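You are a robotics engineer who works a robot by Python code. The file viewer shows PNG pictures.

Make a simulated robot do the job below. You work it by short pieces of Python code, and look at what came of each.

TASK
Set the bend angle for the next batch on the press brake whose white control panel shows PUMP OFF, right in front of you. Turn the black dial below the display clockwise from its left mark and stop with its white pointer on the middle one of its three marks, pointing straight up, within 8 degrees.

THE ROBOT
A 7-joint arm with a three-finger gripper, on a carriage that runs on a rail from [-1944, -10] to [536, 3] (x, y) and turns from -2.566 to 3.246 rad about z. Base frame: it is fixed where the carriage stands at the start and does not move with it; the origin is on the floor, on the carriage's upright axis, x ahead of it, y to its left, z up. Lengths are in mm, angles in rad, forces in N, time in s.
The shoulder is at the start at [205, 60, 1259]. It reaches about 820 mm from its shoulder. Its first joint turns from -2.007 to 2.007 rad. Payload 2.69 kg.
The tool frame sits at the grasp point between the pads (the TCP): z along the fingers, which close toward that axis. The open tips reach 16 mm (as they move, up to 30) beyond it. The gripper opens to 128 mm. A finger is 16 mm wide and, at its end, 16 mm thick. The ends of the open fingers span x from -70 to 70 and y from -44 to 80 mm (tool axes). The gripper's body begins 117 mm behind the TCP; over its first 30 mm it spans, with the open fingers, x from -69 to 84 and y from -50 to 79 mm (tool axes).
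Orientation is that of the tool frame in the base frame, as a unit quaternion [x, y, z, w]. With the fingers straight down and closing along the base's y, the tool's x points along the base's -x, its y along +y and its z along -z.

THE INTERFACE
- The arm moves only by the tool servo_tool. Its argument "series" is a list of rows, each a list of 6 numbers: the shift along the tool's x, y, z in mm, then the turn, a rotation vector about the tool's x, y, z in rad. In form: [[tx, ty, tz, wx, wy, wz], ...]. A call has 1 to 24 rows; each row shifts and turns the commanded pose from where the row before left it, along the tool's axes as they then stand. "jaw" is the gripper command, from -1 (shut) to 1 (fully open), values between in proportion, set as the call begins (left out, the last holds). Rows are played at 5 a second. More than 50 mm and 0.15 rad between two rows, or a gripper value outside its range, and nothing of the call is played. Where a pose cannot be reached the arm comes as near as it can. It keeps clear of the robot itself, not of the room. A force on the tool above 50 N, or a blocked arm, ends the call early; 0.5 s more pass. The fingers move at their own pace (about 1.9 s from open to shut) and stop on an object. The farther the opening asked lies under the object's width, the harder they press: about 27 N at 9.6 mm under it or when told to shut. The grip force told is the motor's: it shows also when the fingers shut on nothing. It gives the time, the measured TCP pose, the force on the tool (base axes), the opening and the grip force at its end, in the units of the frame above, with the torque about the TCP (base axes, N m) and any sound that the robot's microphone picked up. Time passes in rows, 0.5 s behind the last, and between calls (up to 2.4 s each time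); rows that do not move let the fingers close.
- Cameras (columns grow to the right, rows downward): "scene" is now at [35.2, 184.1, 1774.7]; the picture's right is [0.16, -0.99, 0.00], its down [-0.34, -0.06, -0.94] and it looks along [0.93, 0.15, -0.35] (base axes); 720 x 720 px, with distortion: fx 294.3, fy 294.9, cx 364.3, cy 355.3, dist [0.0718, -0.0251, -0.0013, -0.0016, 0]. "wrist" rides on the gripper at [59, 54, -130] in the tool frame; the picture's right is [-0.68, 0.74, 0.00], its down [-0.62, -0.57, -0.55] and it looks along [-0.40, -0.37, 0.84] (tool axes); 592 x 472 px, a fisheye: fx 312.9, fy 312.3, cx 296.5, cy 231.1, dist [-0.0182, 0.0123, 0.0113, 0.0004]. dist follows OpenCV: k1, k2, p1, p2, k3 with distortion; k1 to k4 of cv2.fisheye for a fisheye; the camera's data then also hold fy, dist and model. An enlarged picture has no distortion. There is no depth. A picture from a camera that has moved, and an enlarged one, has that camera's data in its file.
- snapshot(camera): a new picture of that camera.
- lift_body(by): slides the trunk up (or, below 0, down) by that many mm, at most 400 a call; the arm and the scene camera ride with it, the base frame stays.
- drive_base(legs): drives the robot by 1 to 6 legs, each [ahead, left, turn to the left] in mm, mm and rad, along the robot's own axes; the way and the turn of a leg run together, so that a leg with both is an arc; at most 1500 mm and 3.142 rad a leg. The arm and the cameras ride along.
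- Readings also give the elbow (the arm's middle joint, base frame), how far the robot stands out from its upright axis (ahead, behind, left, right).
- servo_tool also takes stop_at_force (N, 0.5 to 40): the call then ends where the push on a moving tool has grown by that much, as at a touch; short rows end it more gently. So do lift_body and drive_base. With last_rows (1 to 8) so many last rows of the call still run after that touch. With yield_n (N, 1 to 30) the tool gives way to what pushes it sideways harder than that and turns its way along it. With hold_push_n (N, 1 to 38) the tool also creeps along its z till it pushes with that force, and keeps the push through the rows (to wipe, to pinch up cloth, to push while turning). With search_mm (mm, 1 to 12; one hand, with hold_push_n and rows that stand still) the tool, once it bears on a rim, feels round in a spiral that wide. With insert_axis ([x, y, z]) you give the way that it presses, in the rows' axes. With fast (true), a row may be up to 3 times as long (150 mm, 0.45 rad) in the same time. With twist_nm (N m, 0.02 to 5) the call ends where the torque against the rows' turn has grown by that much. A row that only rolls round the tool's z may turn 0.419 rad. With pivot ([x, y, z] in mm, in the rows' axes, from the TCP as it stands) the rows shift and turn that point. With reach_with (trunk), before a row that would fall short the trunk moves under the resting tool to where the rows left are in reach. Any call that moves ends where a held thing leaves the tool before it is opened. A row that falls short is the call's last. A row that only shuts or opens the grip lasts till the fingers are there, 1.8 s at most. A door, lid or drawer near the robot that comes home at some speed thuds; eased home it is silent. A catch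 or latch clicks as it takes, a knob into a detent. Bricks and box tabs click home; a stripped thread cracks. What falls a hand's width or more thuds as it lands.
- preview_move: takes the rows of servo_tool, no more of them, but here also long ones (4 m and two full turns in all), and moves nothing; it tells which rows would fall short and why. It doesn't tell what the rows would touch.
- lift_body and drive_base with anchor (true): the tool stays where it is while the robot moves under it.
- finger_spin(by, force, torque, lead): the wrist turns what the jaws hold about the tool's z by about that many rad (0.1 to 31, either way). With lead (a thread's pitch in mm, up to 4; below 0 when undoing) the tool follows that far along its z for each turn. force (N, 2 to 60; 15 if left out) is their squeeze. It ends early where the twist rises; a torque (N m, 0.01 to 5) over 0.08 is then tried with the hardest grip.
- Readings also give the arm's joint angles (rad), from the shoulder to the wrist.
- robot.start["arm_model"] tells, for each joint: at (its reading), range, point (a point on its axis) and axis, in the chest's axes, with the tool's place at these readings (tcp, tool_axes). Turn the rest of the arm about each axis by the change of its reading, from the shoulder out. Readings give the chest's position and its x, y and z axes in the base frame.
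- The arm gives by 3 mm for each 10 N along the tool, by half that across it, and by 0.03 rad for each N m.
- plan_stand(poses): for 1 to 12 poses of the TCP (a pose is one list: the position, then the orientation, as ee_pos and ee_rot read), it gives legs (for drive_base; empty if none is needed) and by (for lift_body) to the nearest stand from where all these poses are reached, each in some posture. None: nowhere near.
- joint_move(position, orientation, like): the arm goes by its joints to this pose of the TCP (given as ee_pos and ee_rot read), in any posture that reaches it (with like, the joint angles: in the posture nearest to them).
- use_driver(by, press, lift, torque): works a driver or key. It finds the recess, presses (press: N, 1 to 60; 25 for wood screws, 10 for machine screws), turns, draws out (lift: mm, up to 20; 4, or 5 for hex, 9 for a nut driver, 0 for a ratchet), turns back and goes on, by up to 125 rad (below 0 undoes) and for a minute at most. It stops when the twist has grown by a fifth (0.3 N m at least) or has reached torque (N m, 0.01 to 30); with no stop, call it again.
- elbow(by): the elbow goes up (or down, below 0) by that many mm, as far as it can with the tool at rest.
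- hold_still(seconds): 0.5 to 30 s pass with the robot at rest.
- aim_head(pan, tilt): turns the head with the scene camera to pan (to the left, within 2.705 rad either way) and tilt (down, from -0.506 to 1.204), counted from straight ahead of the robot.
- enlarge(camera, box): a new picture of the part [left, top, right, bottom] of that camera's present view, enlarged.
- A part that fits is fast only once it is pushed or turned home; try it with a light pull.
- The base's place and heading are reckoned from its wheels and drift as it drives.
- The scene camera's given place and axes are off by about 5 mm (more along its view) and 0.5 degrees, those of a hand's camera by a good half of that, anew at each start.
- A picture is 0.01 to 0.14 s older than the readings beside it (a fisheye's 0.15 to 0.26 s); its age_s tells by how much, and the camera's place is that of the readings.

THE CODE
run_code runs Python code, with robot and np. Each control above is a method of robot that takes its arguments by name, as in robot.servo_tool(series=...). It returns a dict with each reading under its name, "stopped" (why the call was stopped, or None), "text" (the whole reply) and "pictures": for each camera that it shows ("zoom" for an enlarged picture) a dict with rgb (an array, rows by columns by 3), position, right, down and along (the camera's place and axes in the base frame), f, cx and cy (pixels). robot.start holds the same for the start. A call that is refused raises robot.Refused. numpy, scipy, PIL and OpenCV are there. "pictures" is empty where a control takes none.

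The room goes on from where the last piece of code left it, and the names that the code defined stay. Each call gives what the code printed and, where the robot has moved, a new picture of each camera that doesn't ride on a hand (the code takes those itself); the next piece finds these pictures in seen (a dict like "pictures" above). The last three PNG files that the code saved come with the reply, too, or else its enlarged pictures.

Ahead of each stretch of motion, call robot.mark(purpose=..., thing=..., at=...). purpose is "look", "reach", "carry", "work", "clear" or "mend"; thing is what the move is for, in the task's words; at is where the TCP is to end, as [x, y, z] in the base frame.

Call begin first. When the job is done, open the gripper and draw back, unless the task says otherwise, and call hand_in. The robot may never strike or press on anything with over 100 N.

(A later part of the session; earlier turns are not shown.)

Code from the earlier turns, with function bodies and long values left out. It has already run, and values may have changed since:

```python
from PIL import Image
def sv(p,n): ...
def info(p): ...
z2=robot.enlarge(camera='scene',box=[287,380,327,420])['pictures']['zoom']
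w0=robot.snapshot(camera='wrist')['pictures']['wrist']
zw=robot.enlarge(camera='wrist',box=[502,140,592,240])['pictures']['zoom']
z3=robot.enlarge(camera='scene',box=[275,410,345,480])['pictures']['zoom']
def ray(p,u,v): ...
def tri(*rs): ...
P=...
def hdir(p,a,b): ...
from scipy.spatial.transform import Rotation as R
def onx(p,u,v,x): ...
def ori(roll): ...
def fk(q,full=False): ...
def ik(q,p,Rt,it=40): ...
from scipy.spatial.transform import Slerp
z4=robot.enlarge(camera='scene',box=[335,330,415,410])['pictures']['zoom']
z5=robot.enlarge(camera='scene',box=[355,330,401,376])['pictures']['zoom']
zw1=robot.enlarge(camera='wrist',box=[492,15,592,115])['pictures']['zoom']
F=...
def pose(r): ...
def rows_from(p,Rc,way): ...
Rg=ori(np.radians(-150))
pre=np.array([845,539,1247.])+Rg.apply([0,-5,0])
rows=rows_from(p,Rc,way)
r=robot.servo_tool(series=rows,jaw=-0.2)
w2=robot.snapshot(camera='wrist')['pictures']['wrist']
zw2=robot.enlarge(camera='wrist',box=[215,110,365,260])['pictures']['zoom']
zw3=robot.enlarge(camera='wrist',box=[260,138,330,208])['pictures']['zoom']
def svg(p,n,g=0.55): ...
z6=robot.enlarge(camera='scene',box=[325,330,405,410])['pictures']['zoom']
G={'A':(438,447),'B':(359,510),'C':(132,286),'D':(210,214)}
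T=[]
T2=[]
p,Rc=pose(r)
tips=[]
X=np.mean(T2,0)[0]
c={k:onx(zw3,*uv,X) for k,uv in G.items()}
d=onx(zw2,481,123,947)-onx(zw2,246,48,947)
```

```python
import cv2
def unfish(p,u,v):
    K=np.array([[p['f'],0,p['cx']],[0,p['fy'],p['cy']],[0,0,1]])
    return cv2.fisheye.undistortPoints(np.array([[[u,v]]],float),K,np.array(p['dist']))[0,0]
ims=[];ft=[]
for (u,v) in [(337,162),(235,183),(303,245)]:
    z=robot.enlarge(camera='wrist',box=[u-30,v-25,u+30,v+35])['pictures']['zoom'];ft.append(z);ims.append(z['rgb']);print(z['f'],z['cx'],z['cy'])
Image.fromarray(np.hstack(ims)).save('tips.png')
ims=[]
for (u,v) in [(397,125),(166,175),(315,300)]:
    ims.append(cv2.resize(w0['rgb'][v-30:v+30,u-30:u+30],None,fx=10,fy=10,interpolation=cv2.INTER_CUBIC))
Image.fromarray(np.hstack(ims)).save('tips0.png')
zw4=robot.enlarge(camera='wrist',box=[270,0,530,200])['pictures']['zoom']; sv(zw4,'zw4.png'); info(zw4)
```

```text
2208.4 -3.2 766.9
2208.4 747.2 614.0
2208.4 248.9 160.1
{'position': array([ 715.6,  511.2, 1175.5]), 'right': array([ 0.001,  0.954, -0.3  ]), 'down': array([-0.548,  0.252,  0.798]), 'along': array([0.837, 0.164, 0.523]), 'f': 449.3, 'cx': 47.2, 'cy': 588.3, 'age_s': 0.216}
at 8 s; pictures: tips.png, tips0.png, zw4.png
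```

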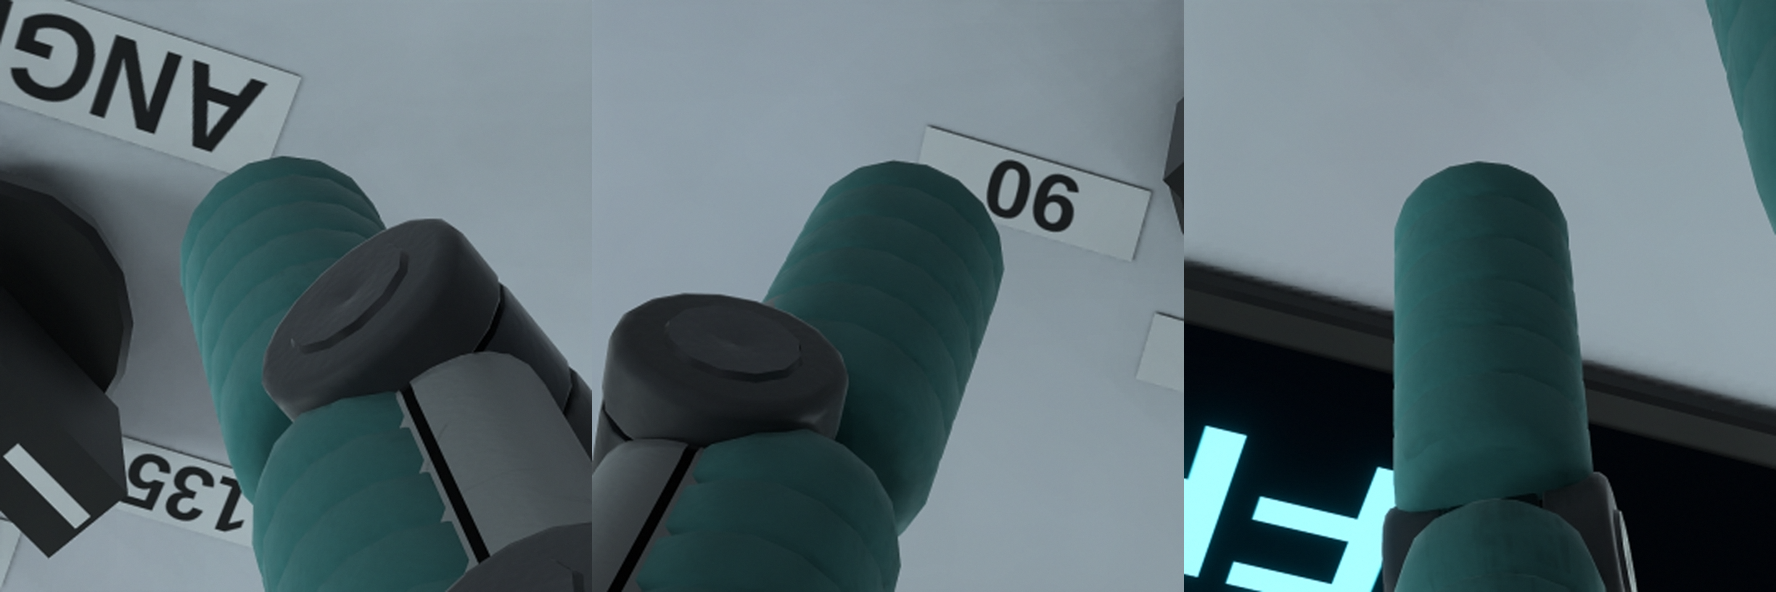

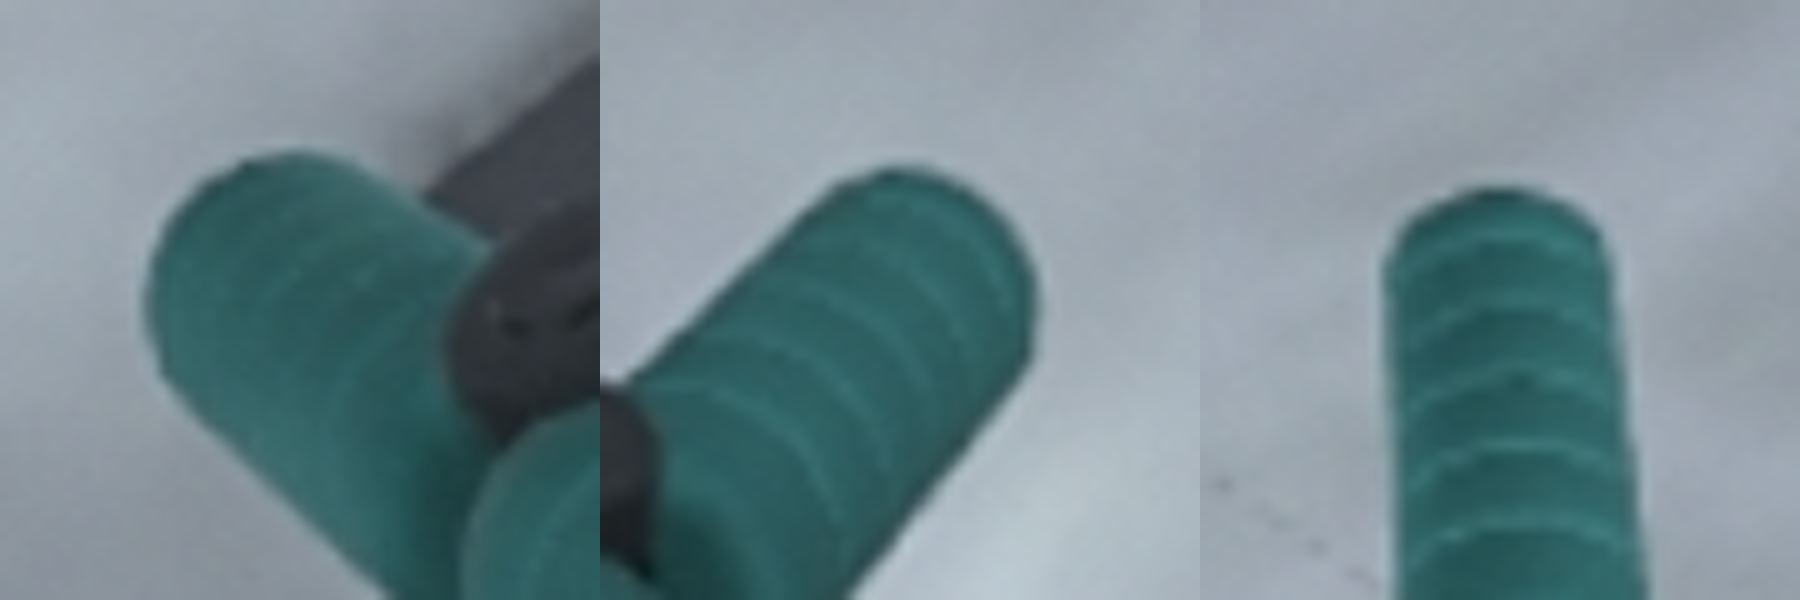

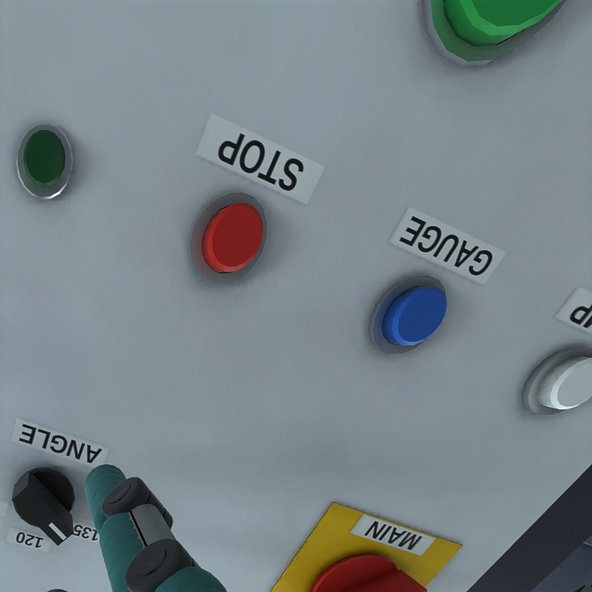

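```python
from scipy.optimize import least_squares
obs=[] # name, picture, normalised xy, camera, stand
def add(n,pic,uv,cam,st):
    xy=unfish(pic,*uv) if pic.get('model')=='fisheye' else np.array([(uv[0]-pic['cx'])/pic['f'],(uv[1]-pic['cy'])/pic['f']])
    obs.append((n,pic,xy,cam,st))
for k,(a,b) in P.items(): add(k,z3,a,'s',0);add(k,zw,b,'w',0)
for k,(a,b,c) in F.items():
    add(k,z2,a,'s',0);add(k,z5,b,'s',1)
    if k!='Cb': add(k,zw1,c,'w',1)
for k,(a,b,c) in {'bend':((154,601),(221,426),None),'stop':((266,462),(253,452),(235,235)),'lamp':((471,541),(160,526),(44,155))}.items():
    add(k,z4,a,'s',1);add(k,zw1,b,'w',1)
    if c: add(k,zw4,c,'w',1)
for k,(a,c) in {'stopTR':((340,513),(195,153)),'stopBR':((339,538),(211,113)),'stopTL':((219,464),(307,204)),'stopBL':((220,489),(325,167))}.items():
    add(k,z4,a,'s',1);add(k,zw4,c,'w',1)
for k,uv in G.items(): add(k,zw3,uv,'w',1)
add('120',zw2,(276,357),'w',1);add('90',zw2,(162,265),'w',1)
for i,uv in enumerate([(277,248),(315,250),(297,238)]): add(('t',i),ft[i],uv,'w',1)
for i,uv in enumerate([(325,387),(471,370),(325,235)]): add(('t',i),z6,uv,'s',1)
for i,uv in enumerate([(394.0,122.4),(167.0,173.4),(314.3,297.3)]): add(('o',i),w2,uv,'w',1)
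names=sorted({o[0] for o in obs if isinstance(o[0],str)})
def cam(pic,e):
    M=np.array([pic['right'],pic['down'],pic['along']]).T
    return pic['position']+M@e[:3],M@R.from_rotvec(e[3:]).as_matrix()
def oray(o,e=np.zeros(6)):
    c,M=cam(o[1],e);d=M@np.r_[o[2],1];return c,d/np.linalg.norm(d)
X0=np.array([tri(*[oray(o) for o in obs if o[0]==n])[0] for n in names])
U=np.array([[0,1],[.866,-.5],[-.866,-.5]])
p2,R2=pose(r)
def res(x):
    ew,es,eb=x[:6],x[6:12],x[12:16];ro,zo,rt,zt=x[16:20];XX=x[20:].reshape(-1,3);out=[]
    for o in obs:
        n=o[0]
        if isinstance(n,str): Xp=XX[names.index(n)]
        else: Xp=p2+R2.apply(np.r_[U[n[1]]*(rt if n[0]=='t' else ro),zt if n[0]=='t' else zo])
        if o[4]==0: Xp=R.from_rotvec([0,0,eb[3]]).apply(Xp)+eb[:3]
        c,d=oray(o,ew if o[3]=='w' else es);v=Xp-c
        out+=list(np.cross(v/np.linalg.norm(v),d)/(0.0012 if isinstance(n,str) or o[3]=='s' else 0.003))
    out+=list(ew/[3,3,5,.005,.005,.005])+list(es/[5,5,8,.009,.009,.009])+list(eb/[6,4,1,.006])+[(ro-72)/1.5,(zo-11)/3,(rt-33.85)/2,(zt-23)/4]
    return np.array(out)
sol=least_squares(res,np.r_[np.zeros(16),72,11,33.85,23,X0.ravel()],x_scale='jac',loss='soft_l1')
x=sol.x;print(sol.cost,len(obs));print('wrist',x[:6],'scene',x[6:12],'base',x[12:16],'fingers',x[16:20])
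XX=dict(zip(names,x[20:].reshape(-1,3)))
for k in XX: print(k,XX[k])
cen=np.mean([XX[k] for k in 'ABCD'],0);print('centre',cen,R2.inv().apply(cen-p2))
rr=res(x)[:3*len(obs)].reshape(-1,3)
print([(o[0],o[3],round(np.linalg.norm(e),1)) for o,e in zip(obs,rr) if np.linalg.norm(e)>1.5])
```

```text
12.884470395264511 75
wrist [ 2.772  1.696 -9.178 -0.002  0.004  0.   ] scene [-0.749 -7.426 -8.853  0.    -0.002 -0.005] base [-2.086 -0.633 -0.036  0.   ] fingers [72.655 13.489 33.965 25.989]
120 [ 943.768  539.605 1289.752]
135 [ 942.681  569.251 1276.137]
90 [ 944.505  509.287 1275.87 ]
A [ 915.007  557.304 1264.94 ]
B [ 914.099  551.615 1273.977]
Bb [ 937.296  551.84  1273.438]
C [ 913.831  522.26  1256.915]
Cb [ 937.723  522.834 1256.576]
D [ 914.375  527.518 1247.594]
bend [ 935.171  630.612 1034.405]
bendBL [948.901 658.252 987.378]
bendBR [943.855 605.172 991.628]
lamp [ 937.775  499.273 1130.222]
stop [ 934.398  579.217 1130.041]
stopBL [ 942.458  603.861 1099.498]
stopBR [ 942.873  554.326 1099.511]
stopTL [ 943.532  604.264 1110.775]
stopTR [ 943.918  554.064 1110.833]
centre [ 914.328  539.674 1260.857] [-7.898 -5.559 67.628]
[(('o', 0), 'w', np.float64(1.8))]
at 8 s; pictures: none, as the robot has not moved
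```

```python
ew=x[:6].copy();es=x[6:12].copy()
goal=np.array([902,cen[1],cen[2]])+Rg.apply([0,-4.45,0])
p,Rc=pose(r);ctl=np.array([p[0]+22,goal[1],goal[2]])
sl=Slerp([0,1],R.concatenate([Rc,Rg]))
way=[((1-s)**2*p+2*s*(1-s)*ctl+s*s*goal,sl(s)) for s in (.15,.35,.55,.72,.86,.95,1)]
robot.mark(purpose='reach',thing='black dial',at=[float(v) for v in goal])
r=robot.servo_tool(series=rows_from(p,Rc,way),stop_at_force=6);print(r['text'])
zw5=robot.enlarge(camera='wrist',box=[220,120,360,260])['pictures']['zoom']; svg(zw5,'zw5.png'); info(zw5)
z7=robot.enlarge(camera='scene',box=[345,325,405,385])['pictures']['zoom']; svg(z7,'z7.png',.7); info(z7)
def proj(pic,e,X):
    c,M=cam(pic,e);v=np.linalg.solve(M,X-c);return np.array([pic['cx']+pic['f']*v[0]/v[2],pic['cy']+pic['f']*v[1]/v[2]])
print(goal)
for k in 'ABCD': print(k,proj(zw5,ew,XX[k]),proj(z7,es,XX[k]))
```

```text
time_s: 11.1
ee_pos: [901.2, 538.3, 1265.6]
ee_rot: [-0.352, 0.613, -0.355, 0.612]
force: [-0.7, -0.4, -0.1]
torque: [0.01, -0.02, -0.04]
width: 51.7
gripper_force: 0.0
joint angles: [-0.855, -0.421, 0.956, 1.457, -2.286, 1.651, 0.89]
elbow: [569.6, 365.9, 1417.3]
joints allow a turn about the tool's z of: [2.967, -4.014]
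trunk travel left (down, up): [-896.0, 94.0]
robot x, y, heading: [330.8, 5.7, 0.006]
stands out: [600.0, 2487.0, 606.0, 219.0]
chest position: [333.8, 2.0, 1279.7]
chest axes: [[1.0, 0.003, 0.0], [-0.003, 1.0, 0.0], [0.0, 0.0, 1.0]]
head pan, tilt: [0.548, 0.649]
{'position': array([ 771.8,  514.4, 1188.1]), 'right': array([ 0.003,  0.954, -0.299]), 'down': array([-0.548,  0.252,  0.798]), 'along': array([0.836, 0.162, 0.524]), 'f': 1239.6, 'cx': 324.3, 'cy': 473.0, 'age_s': 0.217}
{'position': array([ 348.7,  217.6, 1746.9]), 'right': array([ 0.524, -0.852,  0.   ]), 'down': array([-0.515, -0.317, -0.796]), 'along': array([ 0.678,  0.417, -0.605]), 'f': 3533.6, 'cx': 231.7, 'cy': 363.5, 'age_s': 0.018}
[ 902.     537.449 1264.71 ]
A [428.86  413.868] [273.648 329.198]
B [370.765 458.253] [293.    307.648]
C [203.139 300.793] [400.363 407.81 ]
D [260.437 247.861] [380.647 430.773]
at 11 s; pictures: scene, zw5.png, z7.png
```

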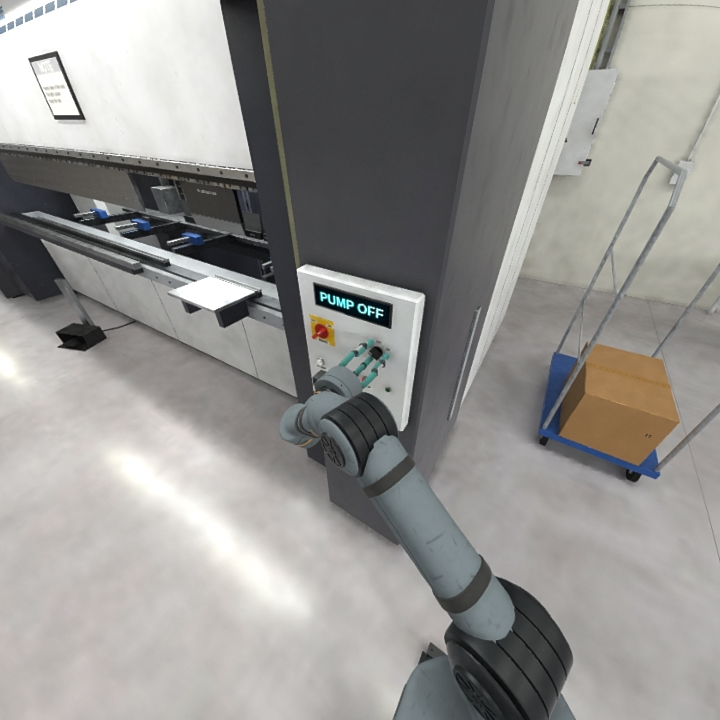

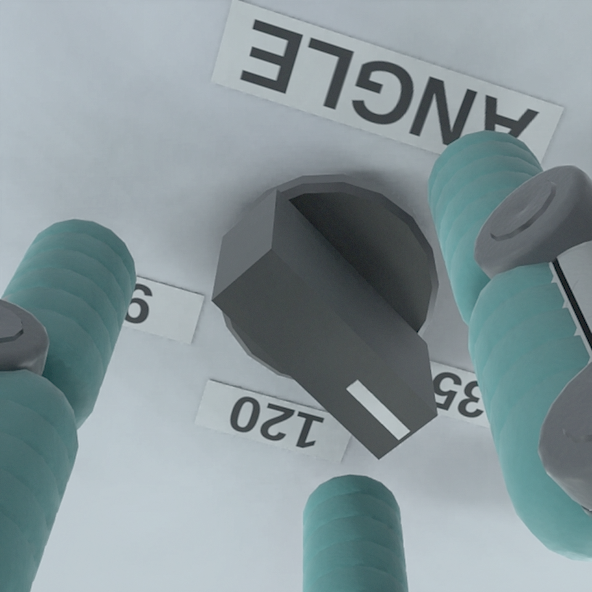

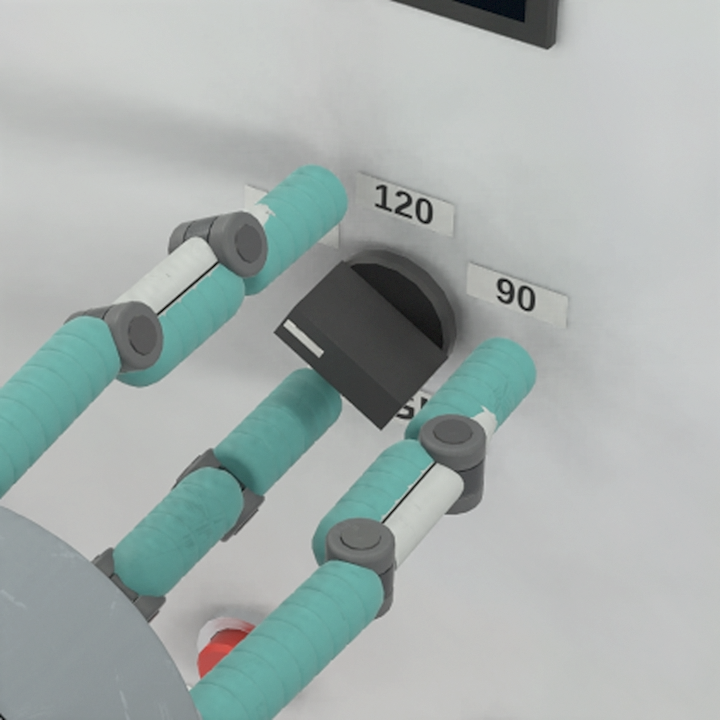

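```python
def cray(pic,e,uv):
    c,M=cam(pic,e);d=M@np.array([(uv[0]-pic['cx'])/pic['f'],(uv[1]-pic['cy'])/pic['f'],1]);return c,d/np.linalg.norm(d)
def conx(pic,e,uv,X):
    o,d=cray(pic,e,uv);return o+d*(X-o[0])/d[0]
p,Rc=pose(r)
H={'A':((438,414),(274,331)),'B':((379,460),(293,309)),'C':((212,300),(401,406)),'D':((271,247),(382,430))}
c1=np.mean([conx(zw5,ew,a,cen[0]) for a,b in H.values()],0)
c2=np.mean([tri(cray(zw5,ew,a),cray(z7,es,b))[0] for a,b in H.values()],0)
print(c1,Rc.inv().apply(c1-p));print(c2,Rc.inv().apply(c2-p))
tp=[tri(cray(zw5,ew,a),cray(z7,es,b))[0] for a,b in [((485,182),(313,394)),((80,270),(505,367)),((352,520),(317,194))]]
print(Rc.inv().apply(np.array(tp)-p),Rc.inv().apply(c2-np.mean(tp,0)))
```

```text
[ 914.328  540.86  1260.496] [ 0.293  5.739 13.112]
[ 914.792  540.377 1260.473] [ 0.721  5.519 13.578]
[[ -0.478  34.871  30.09 ]
 [ 29.3   -16.725  29.273]
 [-30.034 -17.105  28.538]] [  1.125   5.172 -15.722]
at 11 s; pictures: none, as the robot has not moved
```

```python
g2=p+Rc.apply([0.6,1.0,0.4])
robot.mark(purpose='reach',thing='black dial',at=[float(v) for v in g2])
r=robot.servo_tool(series=[[0.6,1.0,0.4,0,0,0]]+[[0]*6]*4,jaw=-0.8);print(r['text'])
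zw6=robot.enlarge(camera='wrist',box=[220,120,360,260])['pictures']['zoom']; svg(zw6,'zw6.png')
z8=robot.enlarge(camera='scene',box=[345,325,405,385])['pictures']['zoom']; svg(z8,'z8.png',.7)
```

```text
time_s: 12.5
ee_pos: [901.2, 537.6, 1263.6]
ee_rot: [-0.352, 0.613, -0.355, 0.612]
force: [0.1, 0.3, 0.0]
mean force: [-0.02, -0.26, 0.52]
torque: [-0.01, 0.0, -0.02]
width: 19.9
gripper_force: 16.1
joint angles: [-0.855, -0.421, 0.958, 1.457, -2.286, 1.653, 0.894]
elbow: [569.7, 365.2, 1416.2]
joints allow a turn about the tool's z of: [2.967, -4.014]
trunk travel left (down, up): [-896.0, 94.0]
robot x, y, heading: [330.8, 5.7, 0.006]
stands out: [599.0, 2487.0, 606.0, 218.0]
chest position: [333.8, 2.0, 1279.7]
chest axes: [[1.0, 0.003, 0.0], [-0.003, 1.0, 0.0], [0.0, 0.0, 1.0]]
head pan, tilt: [0.548, 0.649]
at 13 s; pictures: scene, zw6.png, z8.png
```

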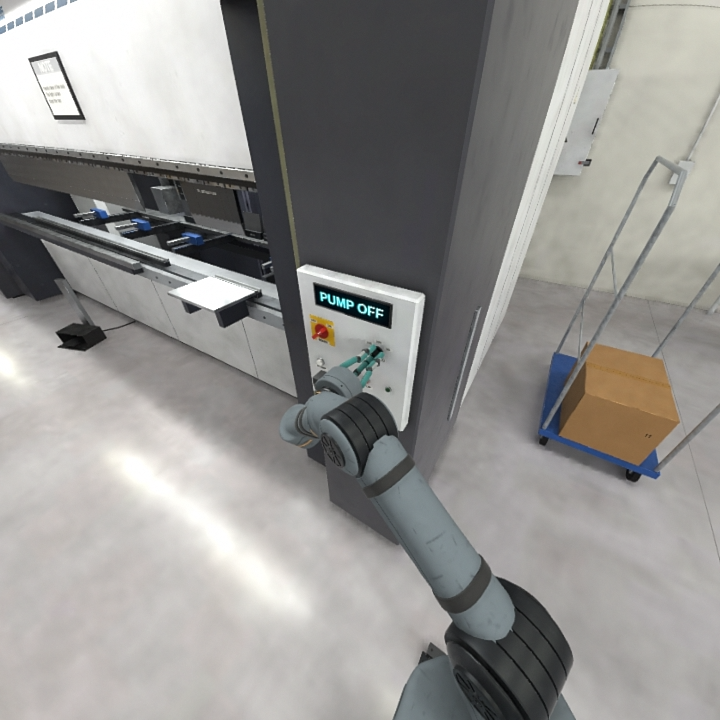

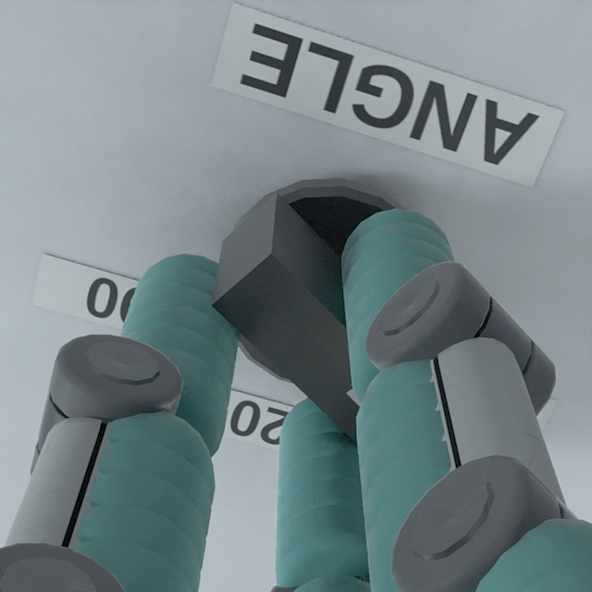

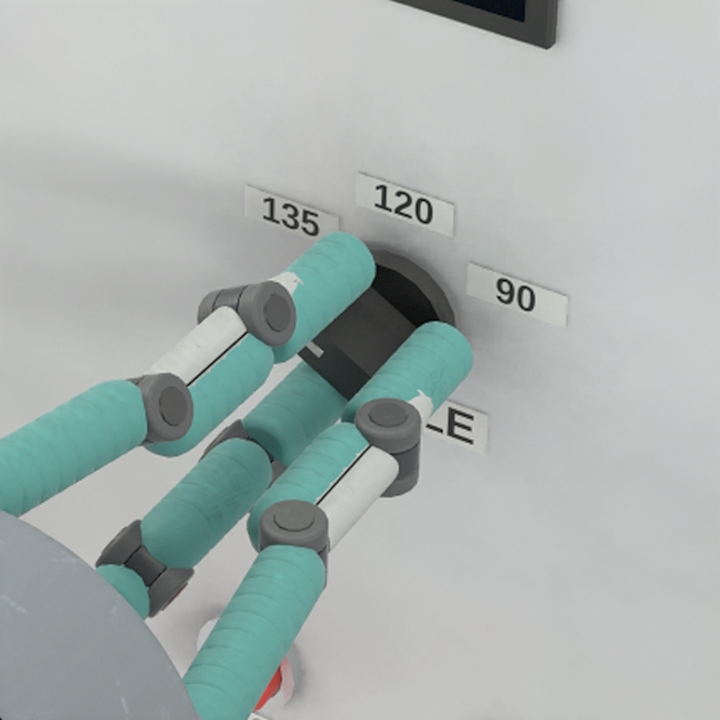

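```python
p,Rc=pose(r);piv=np.array([0,4.5,20]);ang=np.radians(60)
end=p+Rc.apply(piv)-(Rc*R.from_rotvec([0,0,ang])).apply(piv)
v=np.array([.5,.85,1,1,1,1,1,1,.85,.5]);v=v/v.sum()*ang
robot.mark(purpose='work',thing='black dial',at=[float(a) for a in end])
r=robot.servo_tool(series=[[0,0,0,0,0,float(a)] for a in v],pivot=[float(a) for a in piv],twist_nm=0.9);print(r['text'])
zw7=robot.enlarge(camera='wrist',box=[220,120,360,260])['pictures']['zoom']; svg(zw7,'zw7.png')
z9=robot.enlarge(camera='scene',box=[345,325,405,385])['pictures']['zoom']; svg(z9,'z9.png',.7)
```

```text
time_s: 14.9
ee_pos: [900.9, 536.0, 1259.4]
ee_rot: [0.003, 0.708, 0.002, 0.706]
force: [1.0, -0.6, 3.4]
torque: [0.0, 0.1, 0.05]
width: 19.9
gripper_force: 15.7
joint angles: [-0.693, -0.63, 0.997, 1.388, -2.258, 1.681, 1.895]
elbow: [574.4, 351.7, 1406.3]
joints allow a turn about the tool's z of: [1.745, -5.061]
trunk travel left (down, up): [-896.0, 94.0]
robot x, y, heading: [330.8, 5.7, 0.006]
stands out: [599.0, 2487.0, 611.0, 218.0]
chest position: [333.6, 1.8, 1279.7]
chest axes: [[1.0, 0.003, 0.0002], [-0.003, 1.0, 0.0002], [-0.0002, -0.0002, 1.0]]
head pan, tilt: [0.548, 0.649]
heard: click
at 15 s; pictures: scene, zw7.png, z9.png
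```

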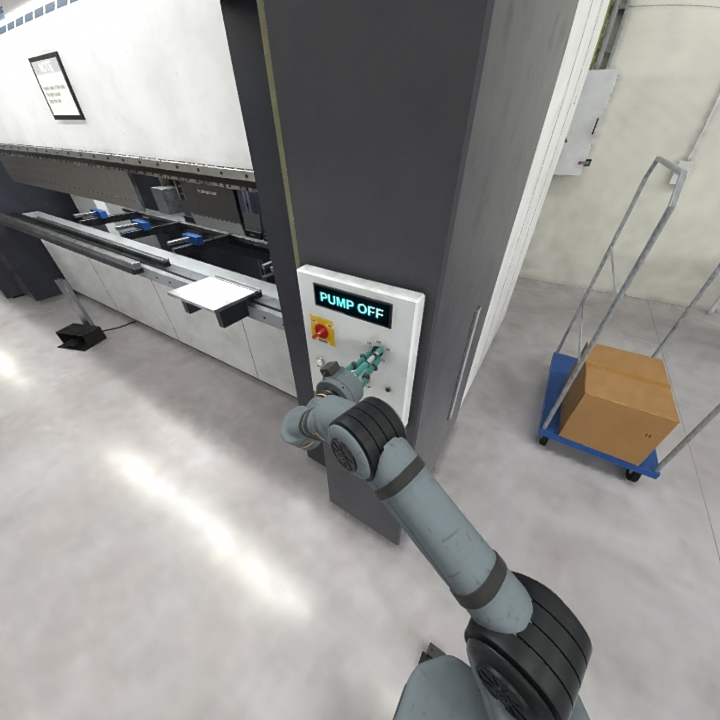

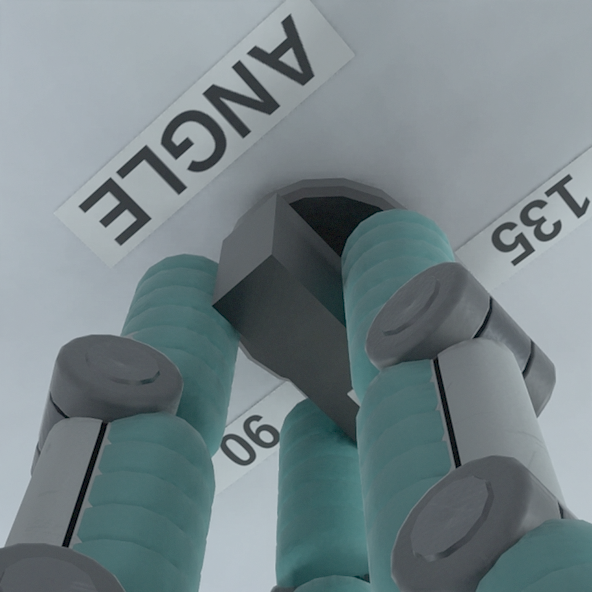

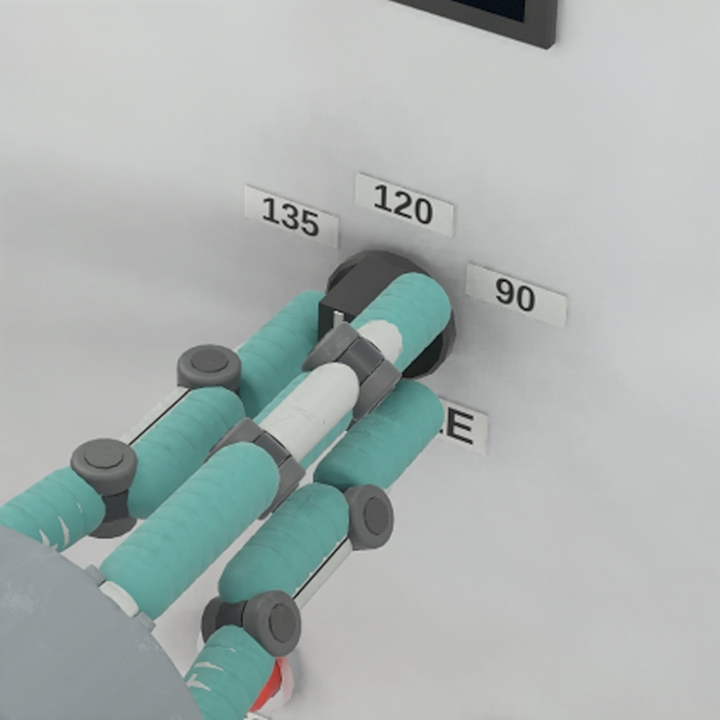

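```python
p,Rc=pose(r)
robot.mark(purpose='clear',thing='black dial',at=[float(a) for a in p+Rc.apply([0,0,-150])])
r=robot.servo_tool(series=[[0]*6]*2+[[0,0,-d,0,0,0] for d in (5,15,28,35,35,22,10)],jaw=1);print(r['text'])
zw8=robot.enlarge(camera='wrist',box=[250,95,340,185])['pictures']['zoom']; svg(zw8,'zw8.png')
z10=robot.enlarge(camera='scene',box=[355,330,401,376])['pictures']['zoom']; svg(z10,'z10.png',.7)
z11=robot.enlarge(camera='scene',box=[270,255,450,435])['pictures']['zoom']; sv(z11,'z11.png')
def pointer(pic,e):
    m=cv2.cvtColor(pic['rgb'],cv2.COLOR_RGB2GRAY)>110
    n,lab=cv2.connectedComponents(m.astype('uint8'))
    u=proj(pic,e,cen+[0,0.7,10]);best=None
    for i in range(1,n):
        vs,us=np.nonzero(lab==i)
        if 100<len(us)<4000:
            d=np.hypot(us.mean()-u[0],vs.mean()-u[1])
            if best is None or d<best[0]: best=(d,us,vs)
    Q=np.array([conx(pic,e,uv,cen[0]) for uv in zip(best[1],best[2])])[:,1:]
    d=np.linalg.svd(Q-Q.mean(0),full_matrices=False)[2][0];d*=np.sign(d[1])
    return best[0],Q.mean(0),np.degrees(np.arctan2(-d[0],d[1]))
print(pointer(zw8,ew),pointer(z10,es))
```

```text
time_s: 18.5
ee_pos: [749.1, 536.3, 1261.8]
ee_rot: [0.001, 0.708, 0.003, 0.707]
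force: [-0.3, 0.1, 0.0]
torque: [0.0, 0.01, -0.02]
width: 127.7
gripper_force: 0.1
joint angles: [-0.866, -0.761, 0.904, 1.606, -2.162, 1.958, 1.874]
elbow: [478.8, 369.7, 1429.0]
joints allow a turn about the tool's z of: [2.094, -5.061]
trunk travel left (down, up): [-896.0, 94.0]
robot x, y, heading: [330.8, 5.7, 0.006]
stands out: [434.0, 2487.0, 620.0, 219.0]
chest position: [333.6, 2.0, 1279.6]
chest axes: [[1.0, 0.003, 0.0002], [-0.003, 1.0, 0.0], [-0.0002, 0.0, 1.0]]
head pan, tilt: [0.548, 0.649]
(np.float64(23.27103592090628), array([ 537.565, 1273.453]), np.float64(0.4202688298870084)) (np.float64(5.124381917480602), array([ 539.386, 1271.692]), np.float64(0.3819243150787933))
at 19 s; pictures: scene, zw8.png, z10.png, z11.png
```

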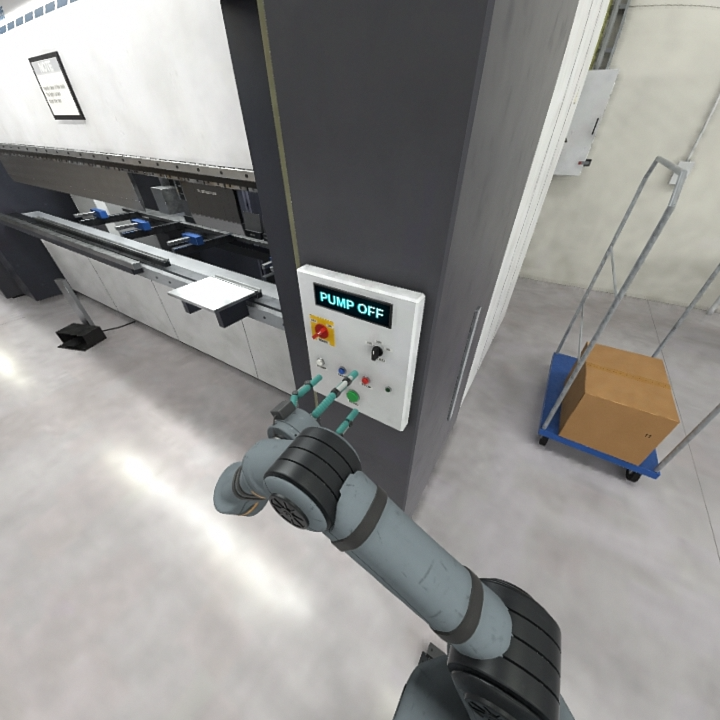

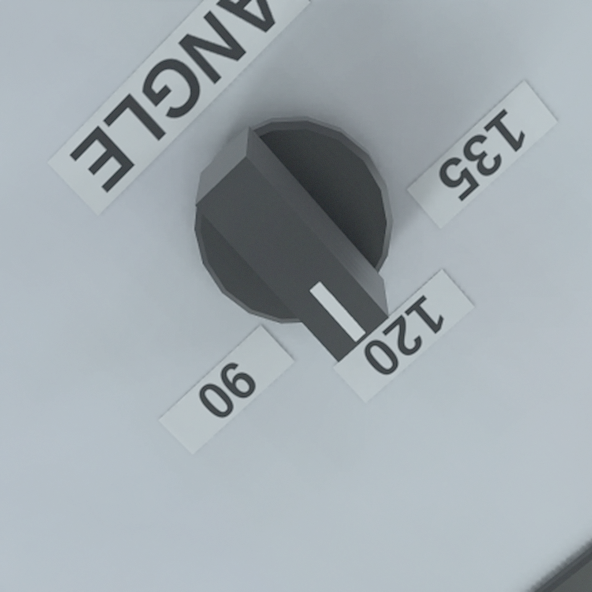

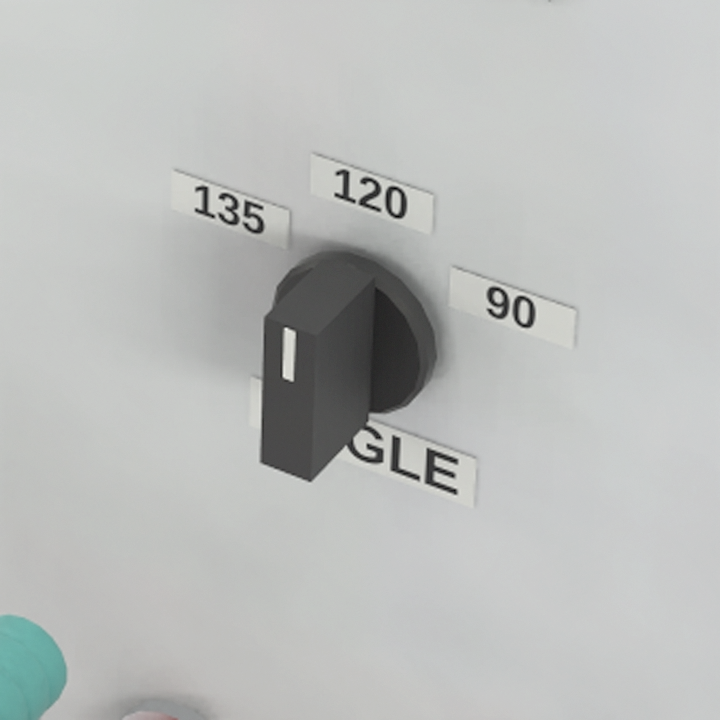

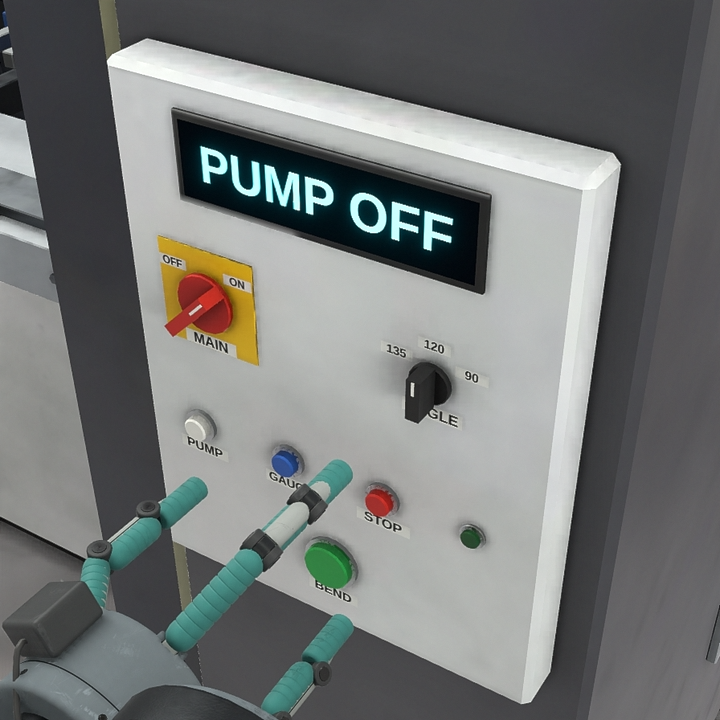

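Request:
hand_in()

```text
Handed in.
```

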